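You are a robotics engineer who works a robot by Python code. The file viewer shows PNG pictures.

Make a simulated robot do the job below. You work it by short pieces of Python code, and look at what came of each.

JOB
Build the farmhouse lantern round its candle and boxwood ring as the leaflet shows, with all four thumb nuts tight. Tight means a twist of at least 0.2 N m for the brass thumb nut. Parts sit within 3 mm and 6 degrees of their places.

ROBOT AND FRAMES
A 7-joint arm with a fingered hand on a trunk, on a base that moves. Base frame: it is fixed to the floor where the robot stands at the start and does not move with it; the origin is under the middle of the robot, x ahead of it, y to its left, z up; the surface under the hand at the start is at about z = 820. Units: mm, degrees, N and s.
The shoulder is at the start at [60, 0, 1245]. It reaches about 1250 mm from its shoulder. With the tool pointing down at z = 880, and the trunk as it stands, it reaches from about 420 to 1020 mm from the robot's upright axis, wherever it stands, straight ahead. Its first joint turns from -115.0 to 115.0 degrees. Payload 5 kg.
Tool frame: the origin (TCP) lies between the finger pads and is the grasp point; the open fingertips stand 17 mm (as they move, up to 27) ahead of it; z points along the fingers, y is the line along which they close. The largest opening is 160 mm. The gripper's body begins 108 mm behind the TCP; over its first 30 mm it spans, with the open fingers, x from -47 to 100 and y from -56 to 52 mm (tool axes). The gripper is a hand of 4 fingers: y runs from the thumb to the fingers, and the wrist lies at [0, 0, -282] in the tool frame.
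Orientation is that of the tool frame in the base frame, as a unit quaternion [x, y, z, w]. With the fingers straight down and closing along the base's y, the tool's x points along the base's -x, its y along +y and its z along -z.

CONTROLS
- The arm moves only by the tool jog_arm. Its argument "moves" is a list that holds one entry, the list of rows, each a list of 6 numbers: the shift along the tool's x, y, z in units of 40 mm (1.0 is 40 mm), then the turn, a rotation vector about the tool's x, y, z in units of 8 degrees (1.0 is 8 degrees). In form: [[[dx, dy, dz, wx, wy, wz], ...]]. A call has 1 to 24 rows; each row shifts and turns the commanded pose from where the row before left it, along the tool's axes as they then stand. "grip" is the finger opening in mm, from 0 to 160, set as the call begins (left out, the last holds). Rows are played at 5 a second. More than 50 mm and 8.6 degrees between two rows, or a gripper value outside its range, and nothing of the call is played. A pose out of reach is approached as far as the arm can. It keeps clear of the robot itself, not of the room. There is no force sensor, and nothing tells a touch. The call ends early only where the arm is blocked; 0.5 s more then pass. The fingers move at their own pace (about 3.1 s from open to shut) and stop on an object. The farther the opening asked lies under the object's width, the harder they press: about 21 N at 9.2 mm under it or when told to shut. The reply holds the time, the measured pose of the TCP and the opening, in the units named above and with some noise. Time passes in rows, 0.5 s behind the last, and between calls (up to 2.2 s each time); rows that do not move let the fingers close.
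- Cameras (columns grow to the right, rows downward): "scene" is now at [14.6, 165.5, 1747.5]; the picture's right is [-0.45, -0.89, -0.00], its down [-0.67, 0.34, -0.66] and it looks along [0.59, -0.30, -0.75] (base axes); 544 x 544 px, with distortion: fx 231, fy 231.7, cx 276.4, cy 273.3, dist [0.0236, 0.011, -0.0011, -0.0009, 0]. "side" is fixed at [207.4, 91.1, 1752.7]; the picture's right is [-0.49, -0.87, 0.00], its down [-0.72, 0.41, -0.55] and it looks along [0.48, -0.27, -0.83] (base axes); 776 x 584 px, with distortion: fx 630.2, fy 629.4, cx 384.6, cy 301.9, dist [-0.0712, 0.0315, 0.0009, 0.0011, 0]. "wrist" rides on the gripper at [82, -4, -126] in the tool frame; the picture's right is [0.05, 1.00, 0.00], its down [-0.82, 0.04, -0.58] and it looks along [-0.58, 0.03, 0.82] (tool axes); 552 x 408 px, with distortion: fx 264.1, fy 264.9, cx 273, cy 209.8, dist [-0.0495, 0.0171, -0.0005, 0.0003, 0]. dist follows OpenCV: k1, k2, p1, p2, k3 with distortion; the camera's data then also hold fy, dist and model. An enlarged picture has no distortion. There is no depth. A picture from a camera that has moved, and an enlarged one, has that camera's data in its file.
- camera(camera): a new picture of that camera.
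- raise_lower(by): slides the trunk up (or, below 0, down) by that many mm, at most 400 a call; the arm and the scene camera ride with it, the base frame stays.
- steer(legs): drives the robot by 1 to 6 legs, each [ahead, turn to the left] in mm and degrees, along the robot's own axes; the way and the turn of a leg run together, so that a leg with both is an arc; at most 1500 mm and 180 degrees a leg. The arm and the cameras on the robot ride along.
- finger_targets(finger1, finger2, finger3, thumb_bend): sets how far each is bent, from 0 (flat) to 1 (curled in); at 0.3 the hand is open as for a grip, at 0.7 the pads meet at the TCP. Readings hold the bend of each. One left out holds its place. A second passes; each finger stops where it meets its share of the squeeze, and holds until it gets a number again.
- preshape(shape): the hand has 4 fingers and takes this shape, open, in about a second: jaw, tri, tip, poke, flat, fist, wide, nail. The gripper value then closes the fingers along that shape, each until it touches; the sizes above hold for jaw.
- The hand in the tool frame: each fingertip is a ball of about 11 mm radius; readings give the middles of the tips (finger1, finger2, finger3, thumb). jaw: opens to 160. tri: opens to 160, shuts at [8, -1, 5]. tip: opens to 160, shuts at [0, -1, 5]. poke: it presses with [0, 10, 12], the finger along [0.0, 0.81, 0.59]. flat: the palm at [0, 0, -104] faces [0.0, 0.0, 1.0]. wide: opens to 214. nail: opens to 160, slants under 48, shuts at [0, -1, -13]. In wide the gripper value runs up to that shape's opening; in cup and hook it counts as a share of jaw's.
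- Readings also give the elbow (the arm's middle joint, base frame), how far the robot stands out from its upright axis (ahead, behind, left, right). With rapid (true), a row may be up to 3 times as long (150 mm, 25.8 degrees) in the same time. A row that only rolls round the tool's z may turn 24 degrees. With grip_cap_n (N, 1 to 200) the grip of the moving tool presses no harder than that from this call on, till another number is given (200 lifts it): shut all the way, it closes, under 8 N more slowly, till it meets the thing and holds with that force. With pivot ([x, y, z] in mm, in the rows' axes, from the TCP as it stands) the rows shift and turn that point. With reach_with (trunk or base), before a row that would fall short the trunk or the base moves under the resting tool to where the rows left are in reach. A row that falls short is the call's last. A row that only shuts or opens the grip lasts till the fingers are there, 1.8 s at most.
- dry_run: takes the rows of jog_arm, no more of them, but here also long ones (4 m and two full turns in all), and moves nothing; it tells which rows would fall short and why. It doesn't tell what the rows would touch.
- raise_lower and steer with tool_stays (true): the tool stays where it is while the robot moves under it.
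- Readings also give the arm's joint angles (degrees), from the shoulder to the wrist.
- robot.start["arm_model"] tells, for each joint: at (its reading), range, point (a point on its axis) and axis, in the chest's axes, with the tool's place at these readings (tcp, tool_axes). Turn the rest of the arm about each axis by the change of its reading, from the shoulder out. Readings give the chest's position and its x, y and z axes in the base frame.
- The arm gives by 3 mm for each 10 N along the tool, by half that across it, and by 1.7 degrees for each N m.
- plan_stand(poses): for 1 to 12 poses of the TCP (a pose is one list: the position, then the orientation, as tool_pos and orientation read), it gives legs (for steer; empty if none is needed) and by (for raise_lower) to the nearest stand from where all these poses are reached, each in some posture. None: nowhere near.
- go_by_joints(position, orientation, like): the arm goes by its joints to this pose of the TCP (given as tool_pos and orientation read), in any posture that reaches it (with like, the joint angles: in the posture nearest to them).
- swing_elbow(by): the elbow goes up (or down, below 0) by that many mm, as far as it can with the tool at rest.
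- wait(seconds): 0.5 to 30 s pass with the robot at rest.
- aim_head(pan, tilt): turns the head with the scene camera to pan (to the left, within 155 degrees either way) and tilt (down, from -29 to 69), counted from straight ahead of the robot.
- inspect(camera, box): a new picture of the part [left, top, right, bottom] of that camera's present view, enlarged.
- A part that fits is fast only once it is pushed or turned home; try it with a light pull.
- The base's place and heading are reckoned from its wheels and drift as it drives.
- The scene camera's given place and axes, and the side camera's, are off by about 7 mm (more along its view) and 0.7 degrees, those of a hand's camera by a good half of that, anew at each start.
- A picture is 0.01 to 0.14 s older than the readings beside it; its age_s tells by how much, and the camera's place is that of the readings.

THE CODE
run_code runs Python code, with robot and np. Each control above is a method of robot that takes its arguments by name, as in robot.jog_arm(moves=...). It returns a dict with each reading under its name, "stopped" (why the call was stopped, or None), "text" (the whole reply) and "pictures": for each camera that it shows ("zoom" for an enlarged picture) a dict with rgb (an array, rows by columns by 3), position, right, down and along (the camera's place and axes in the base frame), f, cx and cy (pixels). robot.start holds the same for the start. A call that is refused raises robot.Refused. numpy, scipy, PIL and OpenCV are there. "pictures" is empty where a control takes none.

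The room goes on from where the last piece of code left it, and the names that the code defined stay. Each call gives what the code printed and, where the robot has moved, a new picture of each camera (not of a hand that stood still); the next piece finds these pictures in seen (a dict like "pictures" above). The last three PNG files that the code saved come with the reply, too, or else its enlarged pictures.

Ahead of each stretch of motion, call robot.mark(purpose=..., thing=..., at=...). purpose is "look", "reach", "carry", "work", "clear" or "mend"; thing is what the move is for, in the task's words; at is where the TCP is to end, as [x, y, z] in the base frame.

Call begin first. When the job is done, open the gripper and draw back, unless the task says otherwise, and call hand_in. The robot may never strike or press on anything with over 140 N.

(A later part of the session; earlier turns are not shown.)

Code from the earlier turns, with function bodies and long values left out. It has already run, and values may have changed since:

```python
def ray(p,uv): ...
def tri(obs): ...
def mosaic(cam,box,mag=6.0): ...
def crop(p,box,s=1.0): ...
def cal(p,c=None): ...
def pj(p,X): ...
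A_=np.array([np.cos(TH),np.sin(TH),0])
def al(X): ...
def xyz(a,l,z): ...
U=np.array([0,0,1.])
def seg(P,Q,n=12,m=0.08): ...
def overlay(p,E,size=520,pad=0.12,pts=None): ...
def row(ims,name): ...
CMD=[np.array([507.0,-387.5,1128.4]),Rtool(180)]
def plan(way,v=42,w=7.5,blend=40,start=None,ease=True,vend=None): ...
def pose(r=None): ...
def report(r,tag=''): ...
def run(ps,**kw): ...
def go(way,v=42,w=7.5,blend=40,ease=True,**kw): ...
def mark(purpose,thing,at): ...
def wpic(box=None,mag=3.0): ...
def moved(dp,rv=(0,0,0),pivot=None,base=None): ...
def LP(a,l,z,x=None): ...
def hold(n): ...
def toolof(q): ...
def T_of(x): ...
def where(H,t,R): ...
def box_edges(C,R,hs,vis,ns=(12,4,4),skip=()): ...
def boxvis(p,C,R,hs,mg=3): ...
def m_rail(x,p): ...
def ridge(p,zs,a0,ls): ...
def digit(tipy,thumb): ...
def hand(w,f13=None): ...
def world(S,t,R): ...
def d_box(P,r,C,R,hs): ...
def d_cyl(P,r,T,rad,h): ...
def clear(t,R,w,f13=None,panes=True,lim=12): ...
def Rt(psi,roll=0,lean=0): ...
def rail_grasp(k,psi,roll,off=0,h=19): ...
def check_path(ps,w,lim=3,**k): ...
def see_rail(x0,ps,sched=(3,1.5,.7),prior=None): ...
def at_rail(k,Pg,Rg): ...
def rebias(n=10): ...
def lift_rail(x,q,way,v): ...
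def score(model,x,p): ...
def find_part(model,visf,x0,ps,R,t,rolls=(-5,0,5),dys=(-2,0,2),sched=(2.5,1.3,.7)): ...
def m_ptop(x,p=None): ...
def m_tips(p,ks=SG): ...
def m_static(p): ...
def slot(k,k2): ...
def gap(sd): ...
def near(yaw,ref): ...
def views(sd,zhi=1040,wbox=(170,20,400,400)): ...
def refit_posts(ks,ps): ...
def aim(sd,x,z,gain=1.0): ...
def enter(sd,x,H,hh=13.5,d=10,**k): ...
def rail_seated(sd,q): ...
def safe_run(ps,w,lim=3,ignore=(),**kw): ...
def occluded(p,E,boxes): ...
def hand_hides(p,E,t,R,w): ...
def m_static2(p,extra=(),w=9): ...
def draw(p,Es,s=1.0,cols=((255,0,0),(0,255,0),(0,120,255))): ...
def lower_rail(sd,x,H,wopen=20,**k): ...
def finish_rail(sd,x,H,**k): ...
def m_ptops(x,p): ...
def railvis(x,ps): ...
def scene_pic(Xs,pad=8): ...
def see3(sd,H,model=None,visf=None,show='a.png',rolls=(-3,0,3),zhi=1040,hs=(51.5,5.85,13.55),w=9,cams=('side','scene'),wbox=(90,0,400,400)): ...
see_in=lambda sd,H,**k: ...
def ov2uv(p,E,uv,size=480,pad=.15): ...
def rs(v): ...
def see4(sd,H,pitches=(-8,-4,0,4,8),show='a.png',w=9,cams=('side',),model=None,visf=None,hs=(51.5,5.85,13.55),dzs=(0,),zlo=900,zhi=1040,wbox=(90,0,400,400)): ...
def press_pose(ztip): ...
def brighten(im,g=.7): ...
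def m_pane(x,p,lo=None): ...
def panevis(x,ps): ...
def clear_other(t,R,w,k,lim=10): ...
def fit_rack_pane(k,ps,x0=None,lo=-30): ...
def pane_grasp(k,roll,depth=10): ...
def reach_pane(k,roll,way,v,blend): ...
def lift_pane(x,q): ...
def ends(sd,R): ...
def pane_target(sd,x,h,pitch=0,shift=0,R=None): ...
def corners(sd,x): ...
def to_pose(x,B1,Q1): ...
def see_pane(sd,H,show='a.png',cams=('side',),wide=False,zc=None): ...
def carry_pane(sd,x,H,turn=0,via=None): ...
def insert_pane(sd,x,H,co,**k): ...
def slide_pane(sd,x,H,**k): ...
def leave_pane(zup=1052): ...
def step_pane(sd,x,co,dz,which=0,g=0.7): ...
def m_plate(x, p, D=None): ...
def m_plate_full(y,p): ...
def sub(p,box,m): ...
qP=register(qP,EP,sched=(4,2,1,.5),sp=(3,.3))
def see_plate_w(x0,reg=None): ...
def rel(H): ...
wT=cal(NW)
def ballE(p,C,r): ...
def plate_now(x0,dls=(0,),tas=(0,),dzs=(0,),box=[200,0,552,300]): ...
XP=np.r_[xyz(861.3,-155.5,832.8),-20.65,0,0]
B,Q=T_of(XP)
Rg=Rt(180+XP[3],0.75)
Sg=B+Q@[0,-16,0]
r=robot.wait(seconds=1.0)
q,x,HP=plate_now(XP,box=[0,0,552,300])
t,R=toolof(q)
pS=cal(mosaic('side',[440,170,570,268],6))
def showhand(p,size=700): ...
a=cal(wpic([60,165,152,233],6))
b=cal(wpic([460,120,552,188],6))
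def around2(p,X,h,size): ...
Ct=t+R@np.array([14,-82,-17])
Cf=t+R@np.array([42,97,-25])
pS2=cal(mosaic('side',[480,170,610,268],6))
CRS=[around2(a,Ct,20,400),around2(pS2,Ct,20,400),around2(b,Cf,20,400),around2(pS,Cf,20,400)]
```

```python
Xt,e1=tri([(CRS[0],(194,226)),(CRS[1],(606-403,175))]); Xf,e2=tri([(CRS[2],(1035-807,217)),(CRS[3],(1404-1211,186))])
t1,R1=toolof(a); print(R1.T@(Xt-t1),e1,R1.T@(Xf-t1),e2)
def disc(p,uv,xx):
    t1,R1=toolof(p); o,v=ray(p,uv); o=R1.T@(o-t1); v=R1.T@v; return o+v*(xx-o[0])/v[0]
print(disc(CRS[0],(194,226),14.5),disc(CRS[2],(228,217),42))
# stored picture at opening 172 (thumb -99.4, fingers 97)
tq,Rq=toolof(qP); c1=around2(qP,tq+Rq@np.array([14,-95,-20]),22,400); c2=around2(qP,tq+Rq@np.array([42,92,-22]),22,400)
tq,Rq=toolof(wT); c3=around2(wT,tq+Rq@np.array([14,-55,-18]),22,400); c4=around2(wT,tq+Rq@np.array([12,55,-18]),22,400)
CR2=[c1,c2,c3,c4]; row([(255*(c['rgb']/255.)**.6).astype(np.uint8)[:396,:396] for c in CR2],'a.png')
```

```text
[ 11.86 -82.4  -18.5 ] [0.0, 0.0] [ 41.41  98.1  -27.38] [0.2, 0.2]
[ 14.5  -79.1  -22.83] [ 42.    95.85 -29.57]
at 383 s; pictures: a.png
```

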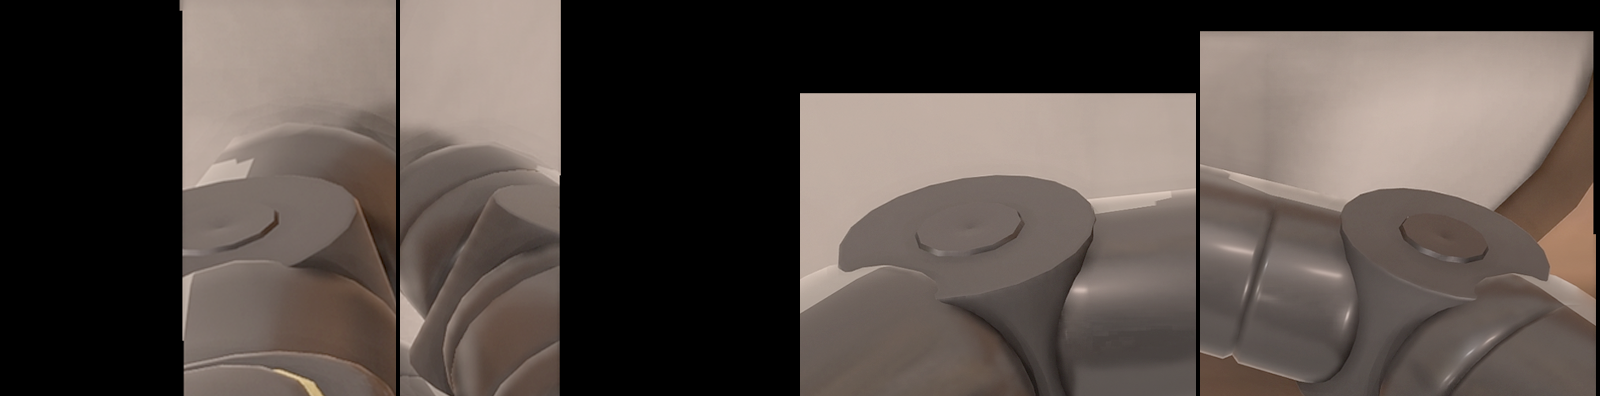

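```python
def disc2(p,src,uv,xx):
    t1,R1=toolof(src); o,v=ray(p,uv); o=R1.T@(o-t1); v=R1.T@v; return o+v*(xx-o[0])/v[0]
for nm,J,tip in (('thumb172',disc2(c1,qP,(217,220),11.86),(-99.4+1.9,0.9)),('thumb nail',disc2(c3,wT,(969-800,226),11.86),(-34.6+1.9,-13.5)),('finger nail',disc2(c4,wT,(1444-1200,236),11.4),(32.6+1.9,-12.3))):
    d=np.array(tip)-J[1:]; print(nm,J,np.linalg.norm(d).round(1),np.degrees(np.arctan2(d[0],d[1])).round(1))
# raw-picture readings noted earlier (pixel of the disc centre in the plain wrist picture)
p0=cal(dict(seen['wrist'],cam='wrist'))
for nm,uv,xx,tip in (('thumb -77.8',(95,188),11.86,(-75.9,4.5)),('thumb -93 jaw',(80,190),11.86,(-91.1,4.5)),('thumb -95.2 squeezed',(76,193),11.86,(-93.3,3.2)),('thumb -46',(153,192),11.86,(-44.2,4))):
    J=disc2(p0,p0,uv,xx); d=np.array(tip)-J[1:]; print(nm,J,np.linalg.norm(d).round(1),np.degrees(np.arctan2(d[0],d[1])).round(1))
```

```text
thumb172 [ 11.86 -93.68 -20.48] 21.7 -10.1
thumb nail [ 11.86 -58.02 -20.25] 26.2 75.1
finger nail [ 11.4   57.53 -24.  ] 25.8 -63.1
thumb -77.8 [ 11.86 -82.05 -18.59] 23.9 14.9
thumb -93 jaw [ 11.86 -87.64 -20.78] 25.5 -7.8
thumb -95.2 squeezed [ 11.86 -87.87 -23.36] 27.1 -11.6
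thumb -46 [ 11.86 -54.95 -20.03] 26.3 24.1
at 383 s; pictures: none, as the robot has not moved
```

```python
r=robot.finger_targets(finger1=0.2,finger2=0.2,finger3=0.2,thumb_bend=0.305); report(r); print(r['fingertips'],r['bend'])
tips=np.array(r['fingertips']); B,Q=T_of(x); t,R=toolof(q)
# thumb 1.5 mm off the edge; at the end fingers (y 91, z 6) and thumb stand 1.3 mm under the top face
th=tips[3]+[0,1.9,0]; roll=-np.degrees((6.0-th[2])/176)
Rg=Rt(180+x[3],roll); Pg=B+Q@[0,-(79+11+1.5),-1.6]-Rg@[0,th[1],th[2]]; print(roll,al(Pg-t))
tgt=(CMD[0]+Pg-t,Rg@R.T@CMD[1])
r=go([(tgt[0]+9*U,tgt[1]),tgt],v=[9,3.5],w=2,blend=3)
q,x,HP=plate_now(x,box=[0,0,552,300]); t,R=toolof(q); print('true-cmd',al(t-CMD[0]))
row([overlay(q,m_plate(x,q),600,.5)],'a.png')
```

```text
t 383.8 al [ 860.57 -171.92  860.3 ] err(al) [-0.83 -0.42 -0.5 ] rot [ 0.32 -0.19 -0.08] w 183.9 J [ 43  64  15  71 -20  47 -92] stop None
[[29.1, 104.6, 0.2], [0.3, 103.0, 0.6], [-29.7, 104.0, 1.6], [0.6, -91.5, 4.0]] [0.19, 0.2, 0.19, 0.24]
-0.6510884035577537 [  0.72  14.52 -24.08]
 t 385.5 al [ 860.6  -157.77  836.6 ] err(al) [-1.52 -0.79 -0.12] rot [-0.31 -0.28 -0.2 ] w 184.1 J [ 42  66  16  70 -20  46 -91] stop None
133 / 136 in hand [0.53 2.64 3.75] at [ 861.51 -155.07  832.46] -20.61 [ 0.05 -0.06  0.  ]
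  tips in plate [[-28.3, 102.0, 3.9], [0.5, 100.4, 3.5], [30.5, 101.3, 2.4], [0.7, -96.2, -0.9]]
true-cmd [-0.06 -0.74 -0.52]
at 386 s; pictures: scene, wrist, side, a.png
```

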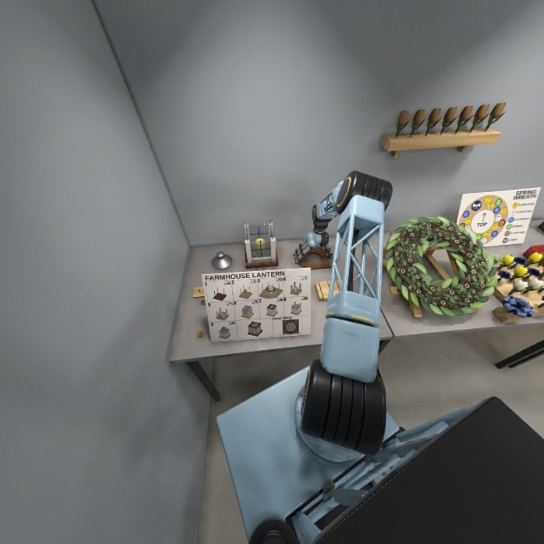

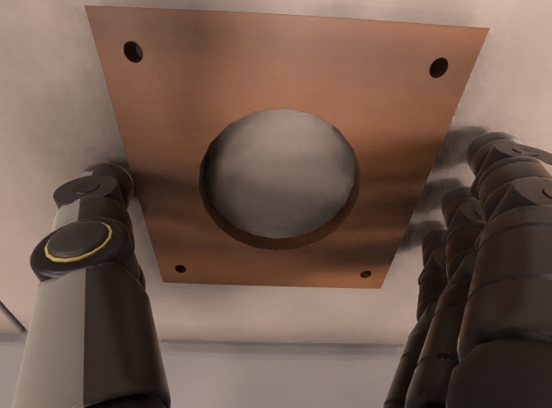

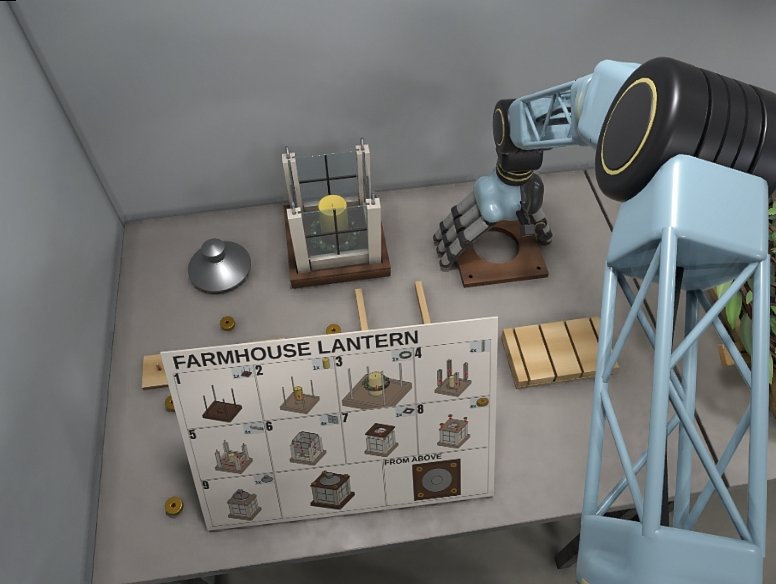

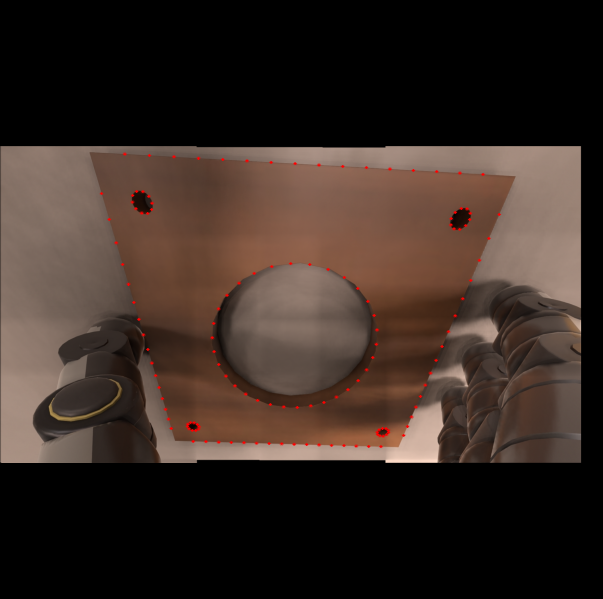

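```python
r=run(hold(1),grip_cap_n=12)
r=robot.finger_targets(thumb_bend=0.352); report(r); print(r['fingertips'],r['bend'])
r=robot.finger_targets(finger1=0.4,finger2=0.4,finger3=0.4); report(r); print(r['fingertips'],r['bend'])
r=robot.wait(seconds=1.0); report(r); print(r['fingertips'],r['bend'])
q,x,HP=plate_now(x,dls=(0,3,6),box=[0,0,552,300]); print(rel(HP))
row([overlay(q,m_plate(x,q),900,.5)],'a.png')
```

```text
t 385.8 al [ 860.51 -157.8   836.2 ] err(al) [-1.61 -0.82 -0.52] rot [-0.22 -0.15 -0.2 ] w 186.6 J [ 42  66  16  70 -20  46 -91] stop None
 t 386.8 al [ 860.64 -157.86  836.3 ] err(al) [-1.48 -0.88 -0.42] rot [-0.22 -0.15 -0.2 ] w 195.0 J [ 42  66  16  70 -20  46 -91] stop None
[[29.1, 104.6, 0.2], [0.3, 103.0, 0.6], [-29.7, 104.0, 1.6], [0.2, -103.7, -2.2]] [0.19, 0.2, 0.19, 0.12]
 t 388.1 al [ 860.64 -157.86  836.3 ] err(al) [-1.48 -0.88 -0.42] rot [-0.22 -0.15 -0.2 ] w 188.0 J [ 42  66  16  70 -20  46 -91] stop None
[[30.1, 95.1, 4.5], [-0.2, 93.7, 4.4], [-29.9, 95.6, 3.8], [-0.7, -106.1, -3.0]] [0.27, 0.27, 0.27, 0.22]
 t 389.1 al [ 860.69 -157.73  836.4 ] err(al) [-1.42 -0.75 -0.32] rot [-0.22 -0.15 -0.2 ] w 177.9 J [ 42  66  16  70 -20  46 -91] stop None
[[29.8, 89.2, 5.3], [0.3, 85.2, 6.4], [-29.9, 86.5, 5.6], [0.8, -102.5, -1.6]] [0.31, 0.32, 0.32, 0.11]
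56 / 136 in hand [0.87 2.91 4.8 ] at [ 861.25 -154.74  831.13] -20.79 [ 0.07 -1.17  0.  ]
  tips in plate [[-29.0, 86.3, 0.5], [0.4, 82.3, -1.2], [30.6, 83.6, -1.1], [0.3, -105.4, 5.9]]
(array([0.87, 2.91, 4.8 ]), array([ 0.26, -1.18,  0.07]), 'thumb edge z', np.float64(4.44), 'finger edge z', np.float64(5.16))
at 389 s; pictures: scene, wrist, side, a.png
```

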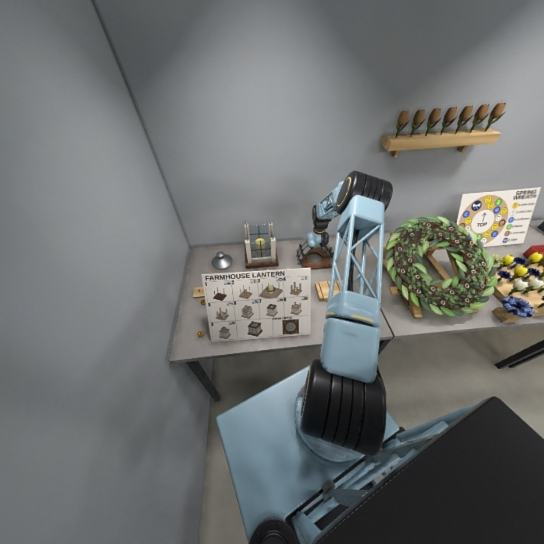

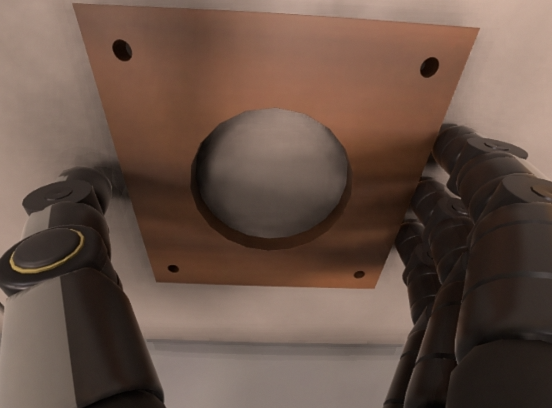

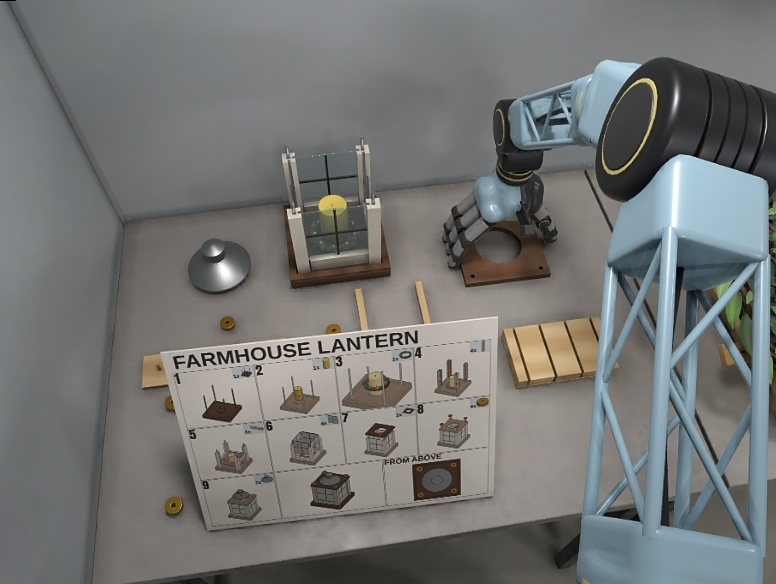

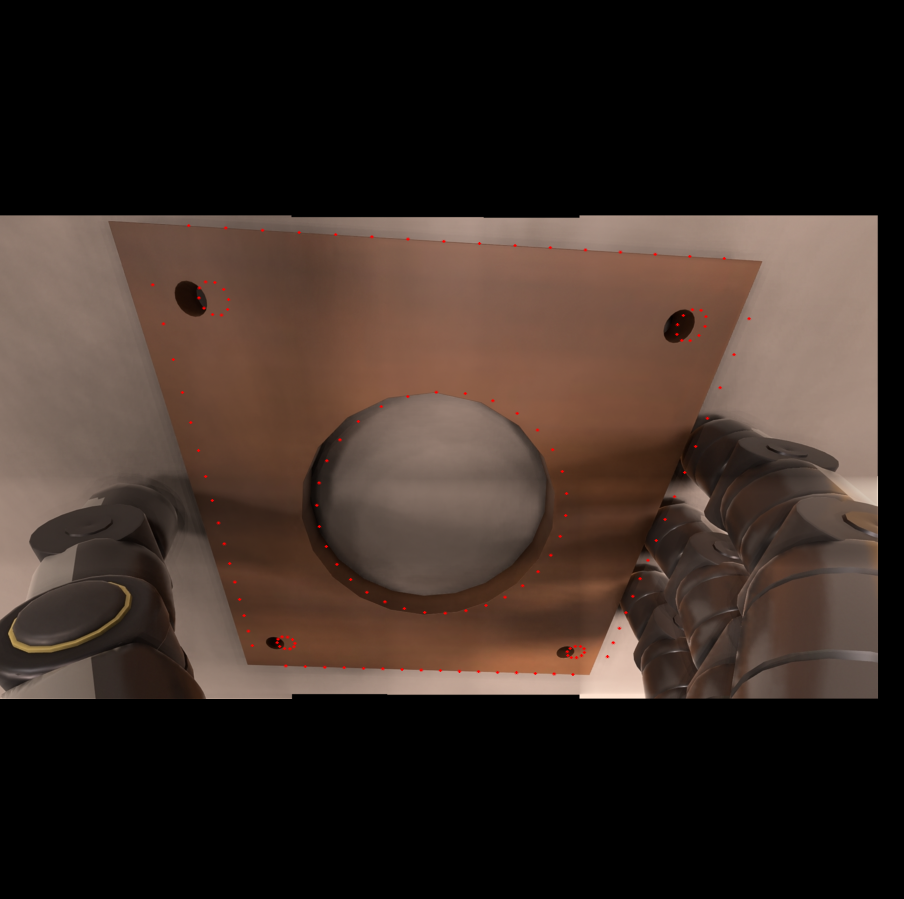

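```python
r=robot.wait(seconds=0.5); report(r); print(r['fingertips'],r['bend'])
x0=np.r_[x[:2],832.6,x[3],0,0]
q,x,HP=plate_now(x0,dls=(-3,-6,-9,-12,-15),box=[0,0,552,300]); print(rel(HP))
row([overlay(q,m_plate(x,q),900,.5)],'a.png')
```

```text
t 389.6 al [ 860.66 -157.64  836.4 ] err(al) [-1.46 -0.66 -0.32] rot [-0.22 -0.15 -0.2 ] w 173.0 J [ 42  66  16  70 -20  46 -91] stop None
[[29.8, 86.0, 5.6], [-0.3, 82.1, 6.8], [-30.1, 81.4, 5.8], [0.1, -98.4, 0.8]] [0.32, 0.34, 0.34, 0.31]
133 / 136 in hand [ 0.89 -6.3   3.38] at [ 861.89 -164.44  833.15] -20.87 [0.03 0.05 0.  ]
  tips in plate [[-29.3, 92.2, -1.7], [0.8, 88.4, -3.0], [30.7, 87.8, -2.0], [1.1, -92.1, 2.1]]
(array([ 0.89, -6.3 ,  3.38]), array([ 0.28, -0.06,  0.22]), 'thumb edge z', np.float64(2.99), 'finger edge z', np.float64(3.76))
at 390 s; pictures: scene, wrist, side, a.png
```

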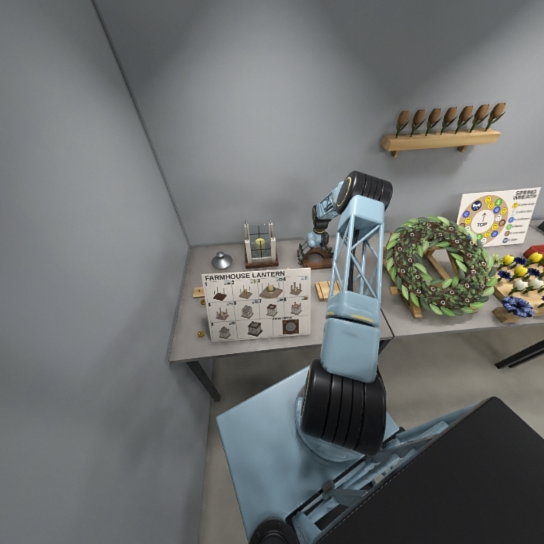

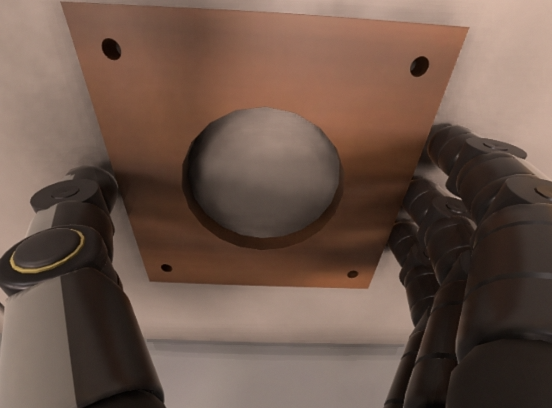

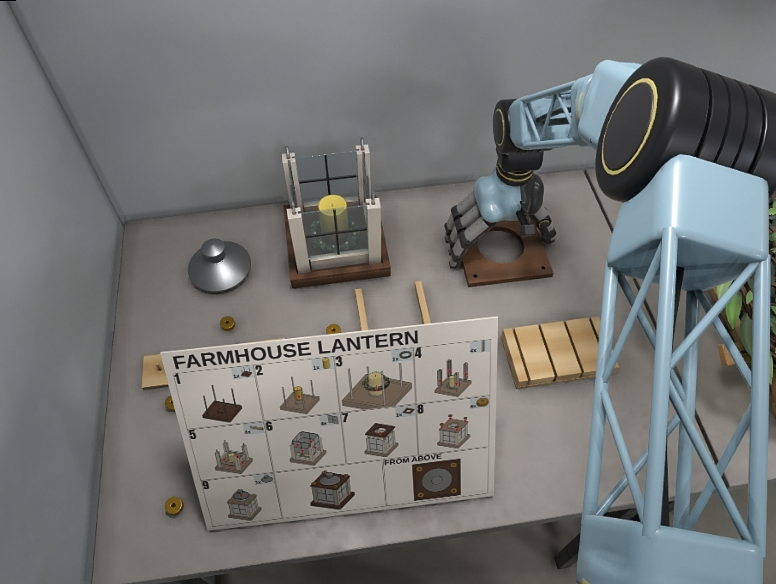

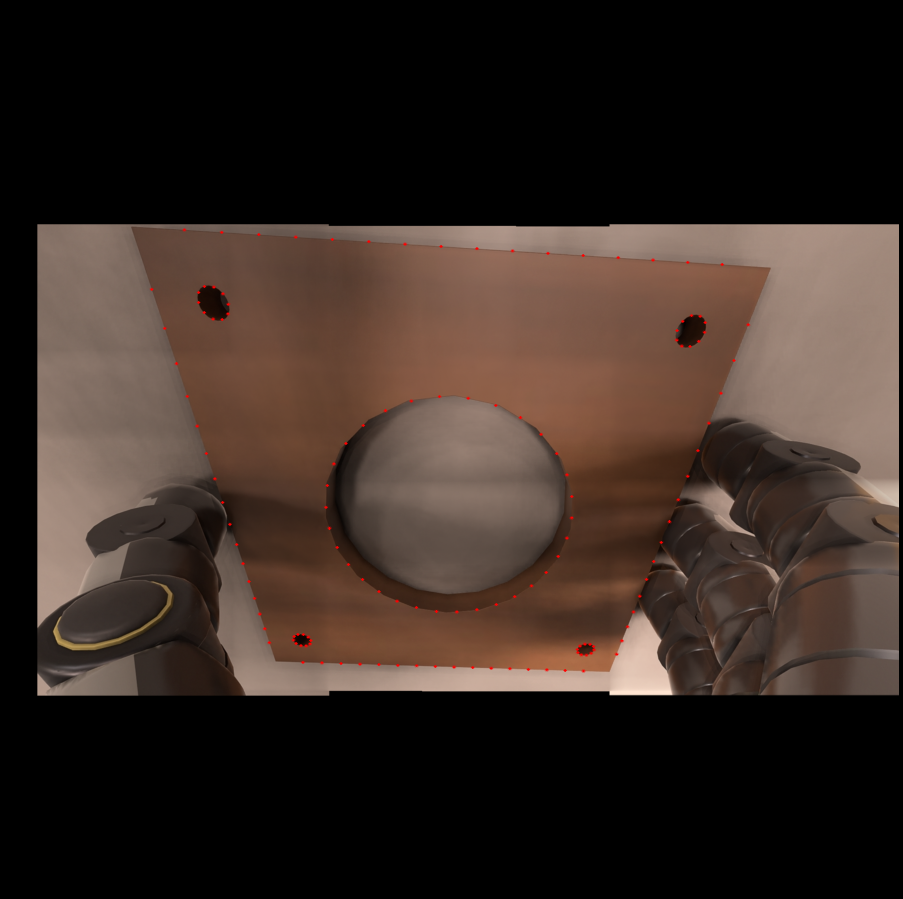

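```python
r=robot.finger_targets(finger1=0.24,finger2=0.24,finger3=0.24); report(r); print(r['fingertips'],r['bend'])
r=robot.finger_targets(thumb_bend=0.352); report(r); print(r['fingertips'],r['bend'])
q,x,HP=plate_now(x,dls=(0,3,6,9,12),box=[0,0,552,300]); print(rel(HP))
a=cal(wpic([40,160,132,228],6)); t1,R1=toolof(a); c1=around2(a,t1+R1@np.array([12,-88,-20]),20,400)
row([overlay(q,m_plate(x,q),700,.5),c1['rgb']],'a.png')
```

```text
t 391.0 al [ 860.54 -157.9   836.3 ] err(al) [-1.57 -0.92 -0.42] rot [-0.22 -0.15 -0.2 ] w 177.0 J [ 42  66  16  70 -20  46 -91] stop None
[[30.2, 93.8, 5.1], [-0.4, 90.9, 4.6], [-30.0, 89.5, 6.5], [-0.1, -96.3, -0.3]] [0.28, 0.3, 0.3, 0.32]
 t 392.3 al [ 860.6  -157.77  836.3 ] err(al) [-1.52 -0.79 -0.42] rot [-0.22 -0.15 -0.2 ] w 179.3 J [ 42  66  16  70 -20  46 -91] stop None
[[29.3, 99.4, 2.3], [-0.3, 98.7, 2.8], [-30.4, 98.5, 3.6], [-0.8, -92.9, 1.2]] [0.24, 0.24, 0.24, 0.31]
134 / 136 in hand [ 0.92 -0.82  3.32] at [ 861.78 -159.31  833.02] -20.84 [-0.    0.06  0.  ]
  tips in plate [[-28.7, 100.1, 1.5], [0.9, 99.5, 1.0], [31.0, 99.4, 0.1], [2.0, -92.1, 1.7]]
(array([ 0.92, -0.82,  3.32]), array([ 0.26, -0.06,  0.18]), 'thumb edge z', np.float64(2.96), 'finger edge z', np.float64(3.68))
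at 392 s; pictures: scene, wrist, side, a.png
```

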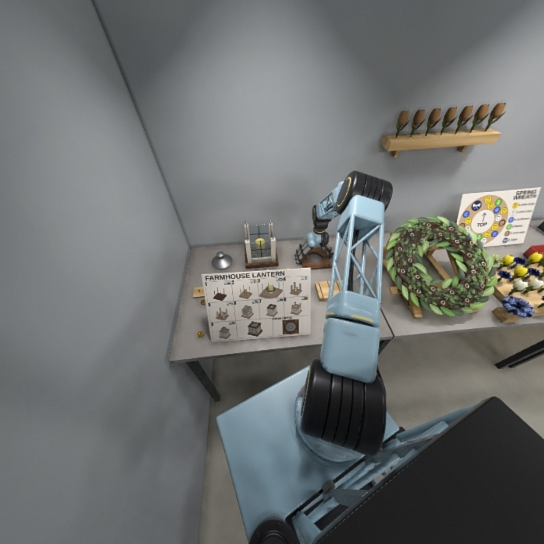

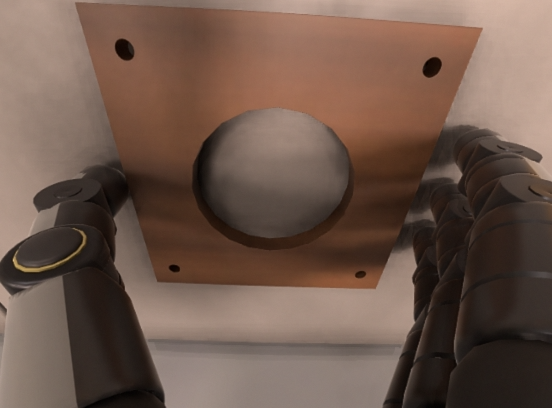

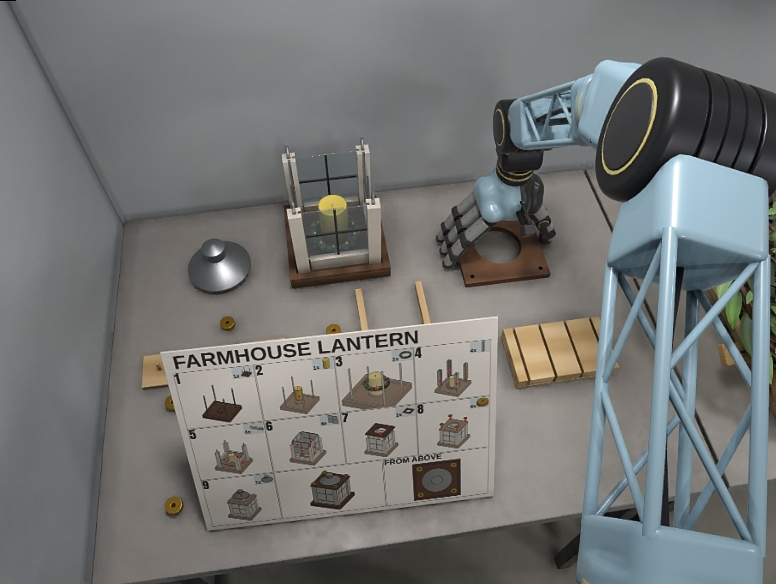

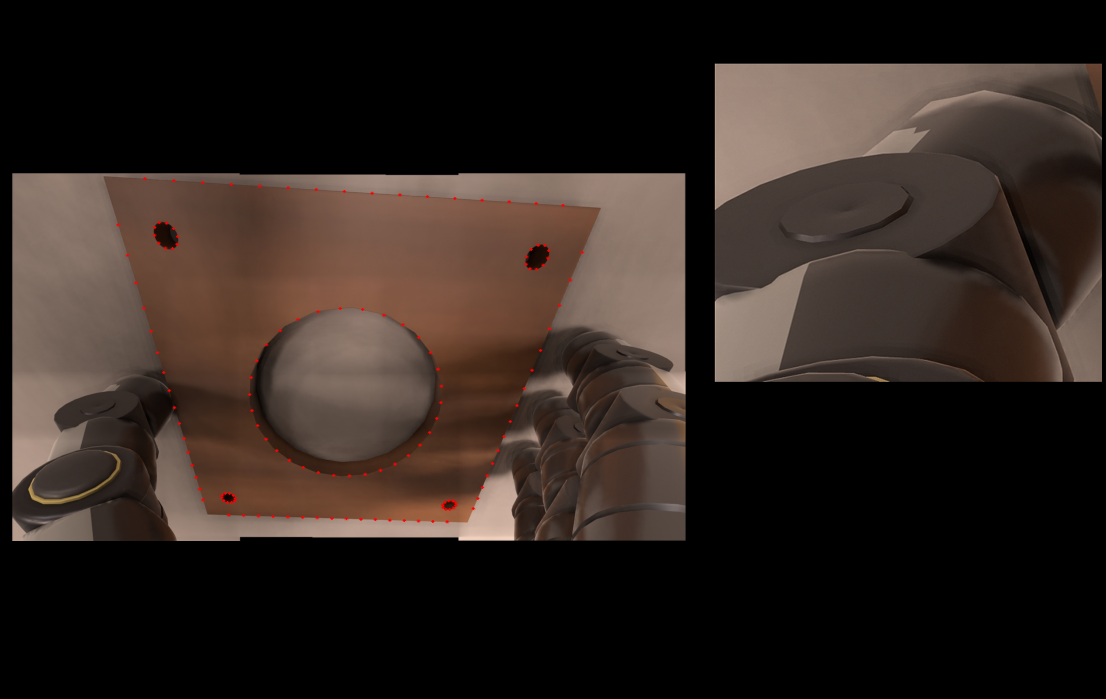

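```python
J=disc2(c1,a,(845-702,208),11.86); tip=np.array(r['fingertips'][3][1:])+[1.9,0]; d=tip-J[1:]; print(J,np.linalg.norm(d),np.degrees(np.arctan2(d[0],d[1])))
print(r['text'])
```

```text
[ 11.86 -92.5  -21.79] 23.034158216322638 3.7264440983158584
clock: 392.3
tool_pos: [746.9, -455.7, 836.3]
orientation: [0.18, 0.984, 0.002, 0.0]
gripper_width: 179.3
shape: fingers
bend: [0.24, 0.24, 0.24, 0.31]
fingertips: [[29.3, 99.4, 2.3], [-0.3, 98.7, 2.8], [-30.4, 98.5, 3.6], [-0.8, -92.9, 1.2]]
joint angles: [42.3, 66.2, 15.6, 70.2, -19.5, 46.3, -91.3]
elbow: [417.9, -308.6, 1408.2]
trunk travel left (down, up): [-600.0, 390.0]
robot x, y, heading: [-0.5, 1.1, -0.1]
stands out: [826.0, 310.0, 350.0, 566.0]
chest position: [1.0, -0.2, 1244.5]
chest axes: [[1.0, 0.0, -0.0001], [0.0, 1.0, 0.0002], [0.0001, -0.0002, 1.0]]
head pan, tilt: [-26.7, 48.8]
at 392 s; pictures: none, as the robot has not moved
```

```python
r=robot.finger_targets(finger1=0.3,finger2=0.3,finger3=0.3,thumb_bend=0.32); report(r); print(r['fingertips'],r['bend'])
r=go([moved(-1.5*U,1.7*A_)],v=2,w=1); print(r['fingertips'],r['bend'])
r=robot.finger_targets(finger1=0.42,finger2=0.42,finger3=0.42); report(r); print(r['fingertips'],r['bend'])
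r=robot.wait(seconds=1.0); report(r); print(r['fingertips'],r['bend'])
q,x,HP=plate_now(x,dls=(0,3,-3),box=[0,0,552,300]); print(rel(HP))
row([overlay(q,m_plate(x,q),900,.5)],'a.png')
```

```text
t 393.6 al [ 860.62 -157.55  836.5 ] err(al) [-1.49 -0.56 -0.22] rot [-0.22 -0.15 -0.2 ] w 168.2 J [ 42  66  16  70 -20  46 -91] stop None
[[29.9, 91.3, 5.6], [0.6, 91.0, 6.0], [-30.0, 90.9, 6.5], [0.1, -90.4, 2.0]] [0.3, 0.3, 0.3, 0.32]
 t 394.9 al [ 861.01 -154.93  836.8 ] err(al) [-1.1   2.05  1.58] rot [-0.77 -0.04 -0.09] w 167.5 J [ 43  66  16  70 -19  47 -92] stop None
[[30.3, 90.3, 7.1], [-0.4, 89.5, 7.4], [-29.8, 92.7, 4.8], [-0.5, -90.1, 4.2]] [0.3, 0.3, 0.29, 0.32]
 t 396.2 al [ 862.31 -157.75  837.4 ] err(al) [ 0.19 -0.77  2.18] rot [-0.86 -0.18 -0.09] w 165.0 J [ 43  66  16  70 -19  47 -92] stop None
[[30.7, 88.7, 6.6], [0.0, 89.5, 5.1], [-29.4, 88.9, 6.1], [0.4, -87.9, 5.3]] [0.31, 0.31, 0.31, 0.32]
 t 397.2 al [ 861.92 -156.19  837.4 ] err(al) [-0.19  0.79  2.18] rot [-0.75 -0.16 -0.09] w 165.1 J [ 43  66  16  70 -19  47 -92] stop None
[[30.3, 87.8, 6.3], [-0.1, 87.9, 5.9], [-30.3, 88.2, 5.8], [-0.5, -90.2, 3.6]] [0.31, 0.31, 0.31, 0.32]
128 / 136 in hand [1.08 0.92 4.45] at [ 860.64 -155.74  832.73] -20.64 [-0.04 -0.03  0.  ]
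  tips in plate [[-29.3, 86.9, 0.5], [1.1, 87.0, 0.9], [31.3, 87.3, 1.0], [1.6, -91.1, -1.6]]
(array([1.08, 0.92, 4.45]), array([ 1.54, -0.09,  0.02]), 'thumb edge z', np.float64(2.33), 'finger edge z', np.float64(6.58))
at 397 s; pictures: scene, wrist, side, a.png
```

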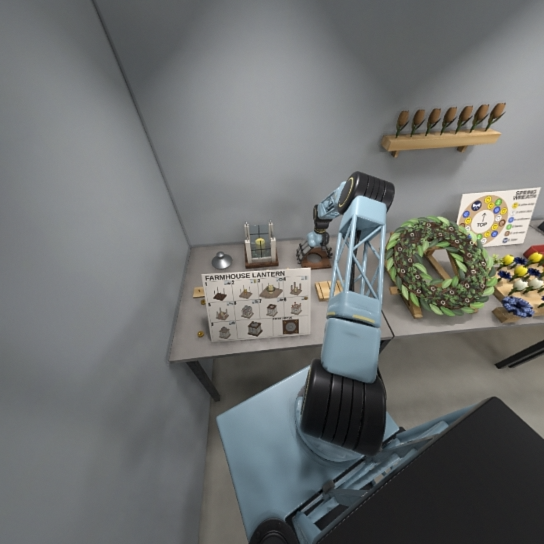

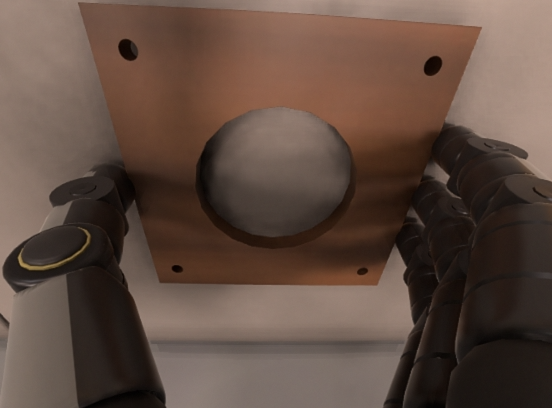

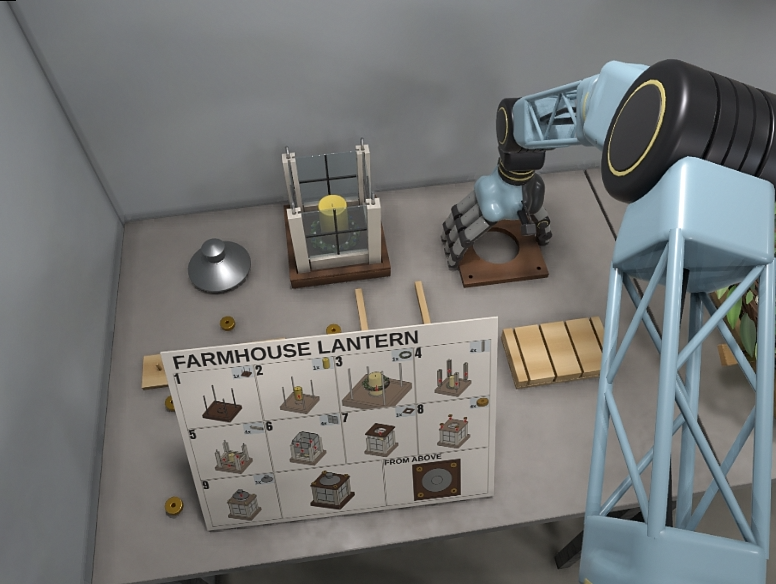

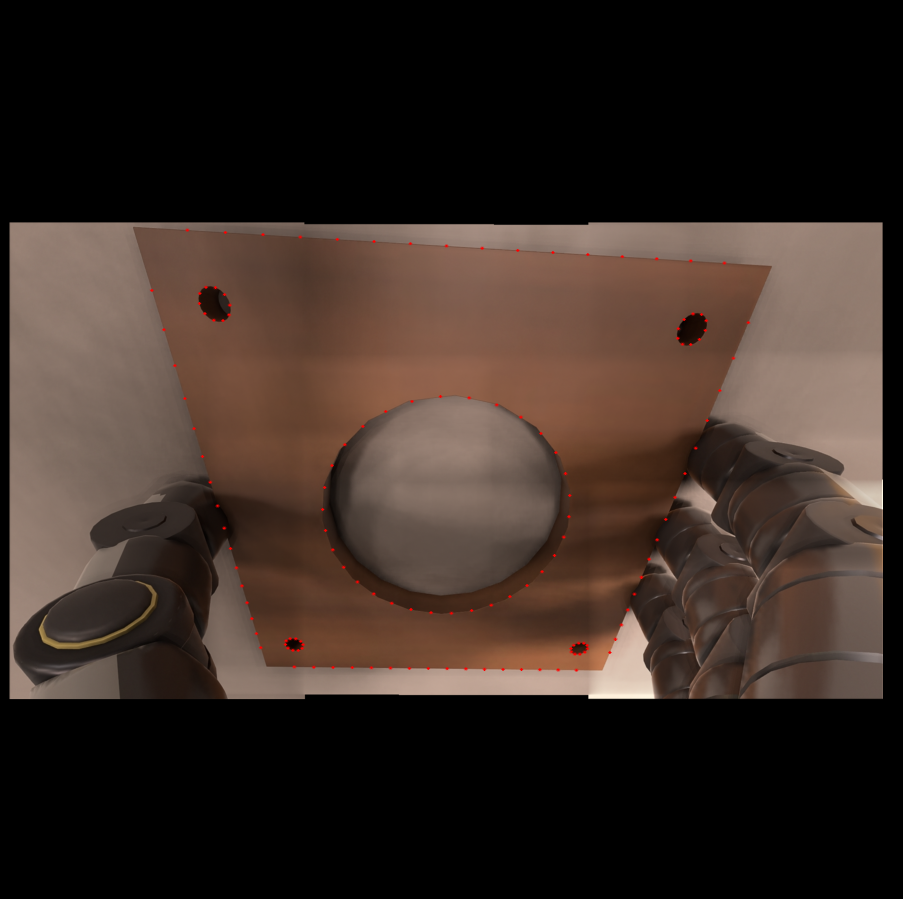

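```python
t,R=toolof(q); piv=t+R@[0,-88,4]
r=go([moved(0.5*U,-1.6*A_,piv)],v=2,w=.6); print(r['fingertips'],r['bend'])
q,x,HP=plate_now(x,dls=(0,),box=[0,0,552,300]); print(rel(HP))
r=robot.wait(seconds=1.0); report(r); print(r['fingertips'],r['bend'])
q,x,HP=plate_now(x,dls=(0,),box=[0,0,552,300]); print(rel(HP))
row([overlay(q,m_plate(x,q),900,.5)],'a.png')
```

```text
t 398.2 al [ 861.58 -156.43  835.3 ] err(al) [-0.53  0.47  2.03] rot [ 0.18 -0.29 -0.09] w 165.4 J [ 42  66  16  70 -19  46 -92] stop None
[[30.3, 87.8, 6.3], [-0.1, 87.9, 5.9], [-30.3, 88.2, 5.8], [-0.5, -90.2, 3.6]] [0.31, 0.31, 0.31, 0.32]
128 / 136 in hand [1.23 0.6  3.02] at [ 860.81 -154.93  833.12] -20.58 [-0.07 -0.06  0.  ]
  tips in plate [[-29.1, 87.2, -2.3], [1.3, 87.3, -1.9], [31.5, 87.6, -1.8], [1.7, -90.8, -1.6]]
(array([1.23, 0.6 , 3.02]), array([0.63, 0.01, 0.  ]), 'thumb edge z', np.float64(2.15), 'finger edge z', np.float64(3.89))
 t 399.2 al [ 861.55 -156.33  835.2 ] err(al) [-0.57  0.56  1.93] rot [ 0.04 -0.19 -0.09] w 165.4 J [ 42  66  16  70 -19  46 -92] stop None
[[30.3, 87.8, 6.3], [-0.1, 87.9, 5.9], [-30.3, 88.2, 5.8], [-0.5, -90.2, 3.6]] [0.31, 0.31, 0.31, 0.32]
131 / 136 in hand [1.3  0.65 2.82] at [ 860.75 -154.74  833.11] -20.58 [ 0.   -0.02  0.  ]
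  tips in plate [[-29.0, 87.2, -2.8], [1.4, 87.3, -2.3], [31.6, 87.6, -2.2], [1.8, -90.8, -1.5]]
(array([1.3 , 0.65, 2.82]), array([ 0.48,  0.04, -0.01]), 'thumb edge z', np.float64(2.16), 'finger edge z', np.float64(3.49))
at 399 s; pictures: scene, wrist, side, a.png
```

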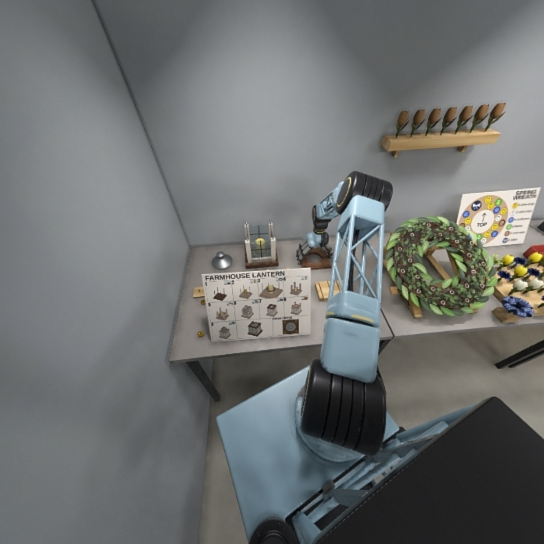

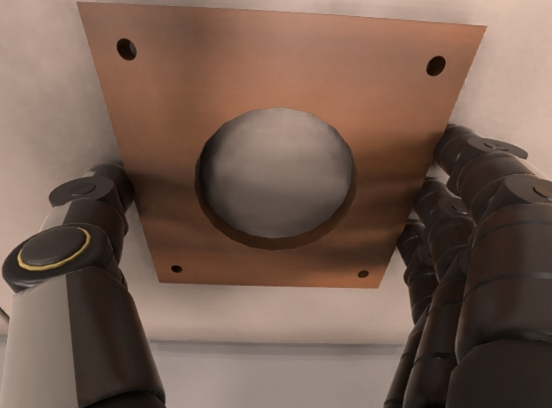

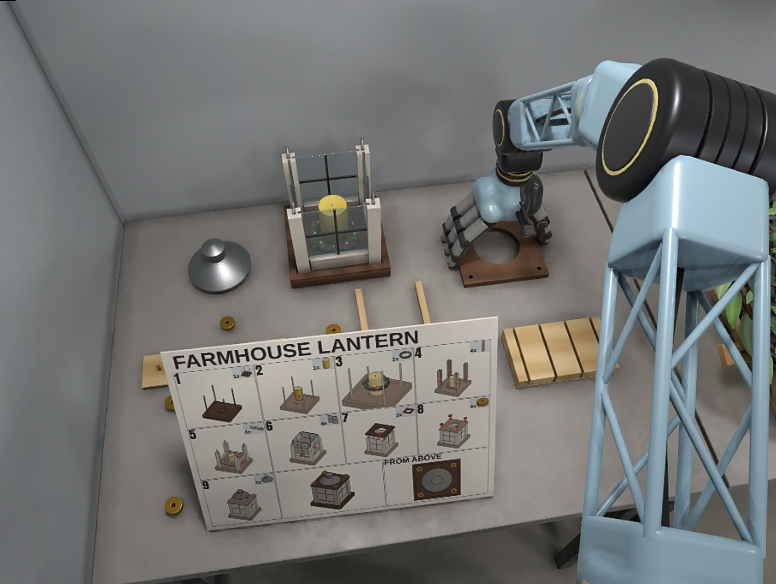

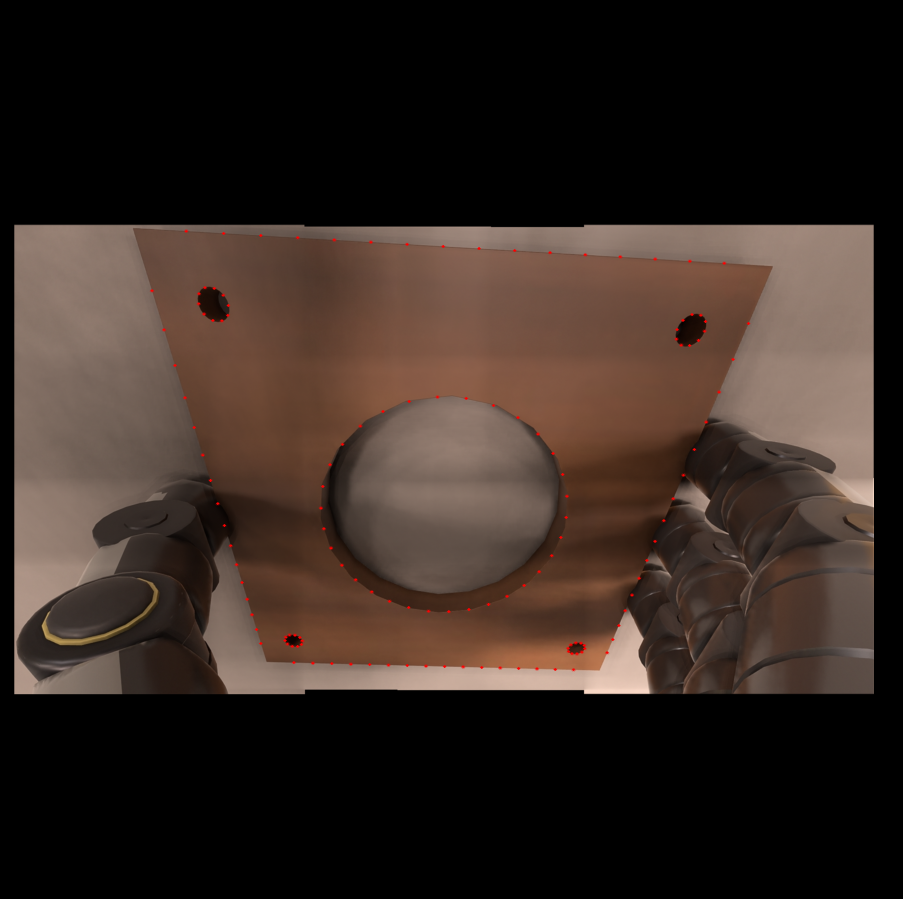

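```python
mark('carry','top plate',LP(0,0,1012))
r=go([moved(6.5*U)],v=2.5); print(r['fingertips'],r['bend'])
q,x,HP=plate_now(where(HP,*pose()),dzs=(0,-3),box=[0,0,552,300]); print(rel(HP))
for i in range(2):
    r=robot.wait(seconds=1.5); report(r); print(r['fingertips'],r['bend'])
    q,x,HP=plate_now(x,dzs=(0,-3),box=[0,0,552,300]); print(rel(HP))
row([overlay(q,m_plate(x,q),900,.5)],'a.png')
```

```text
t 400.7 al [ 861.75 -156.58  839.2 ] err(al) [-0.37  0.32 -0.57] rot [ 0.04 -0.19 -0.2 ] w 165.5 J [ 42  66  16  70 -19  46 -92] stop None
[[29.5, 87.0, 6.0], [-0.2, 87.2, 6.1], [-30.0, 87.2, 6.1], [-0.2, -91.1, 4.3]] [0.32, 0.32, 0.32, 0.32]
130 / 136 in hand [ 1.19 -0.69  3.82] at [ 861.47 -157.51  834.17] -20.56 [ 0.11 -0.05  0.  ]
  tips in plate [[-28.2, 87.7, -1.6], [1.5, 87.9, -1.8], [31.3, 87.9, -1.8], [1.3, -90.4, -1.0]]
(array([ 1.19, -0.69,  3.82]), array([ 0.33, -0.08, -0.06]), 'thumb edge z', np.float64(3.37), 'finger edge z', np.float64(4.26))
 t 402.2 al [ 861.75 -156.58  839.2 ] err(al) [-0.37  0.32 -0.57] rot [ 0.04 -0.19 -0.2 ] w 165.0 J [ 42  66  16  70 -19  46 -92] stop None
[[29.5, 87.0, 6.0], [-0.2, 87.2, 6.1], [-30.0, 87.2, 6.1], [-0.4, -89.3, 4.2]] [0.32, 0.32, 0.32, 0.32]
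129 / 136 in hand [ 1.19 -0.1   3.95] at [ 861.46 -156.92  833.94] -20.55 [ 0.25 -0.04  0.  ]
  tips in plate [[-28.2, 87.1, -1.7], [1.5, 87.3, -1.9], [31.3, 87.3, -1.9], [1.5, -89.2, -0.6]]
(array([ 1.19, -0.1 ,  3.95]), array([ 0.19, -0.07, -0.06]), 'thumb edge z', np.float64(3.68), 'finger edge z', np.float64(4.21))
 t 403.7 al [ 861.75 -156.58  839.1 ] err(al) [-0.37  0.32 -0.67] rot [ 0.04 -0.19 -0.2 ] w 165.0 J [ 42  66  16  70 -19  46 -92] stop None
[[29.5, 87.0, 6.0], [-0.2, 87.2, 6.1], [-30.0, 87.2, 6.1], [-0.4, -89.3, 4.2]] [0.32, 0.32, 0.32, 0.32]
129 / 136 in hand [ 1.19 -0.1   3.95] at [ 861.46 -156.92  833.94] -20.55 [ 0.25 -0.04  0.  ]
  tips in plate [[-28.2, 87.1, -1.7], [1.5, 87.3, -1.9], [31.3, 87.3, -1.9], [1.5, -89.2, -0.5]]
(array([ 1.19, -0.1 ,  3.95]), array([ 0.19, -0.07, -0.06]), 'thumb edge z', np.float64(3.69), 'finger edge z', np.float64(4.21))
at 404 s; pictures: scene, wrist, side, a.png
```

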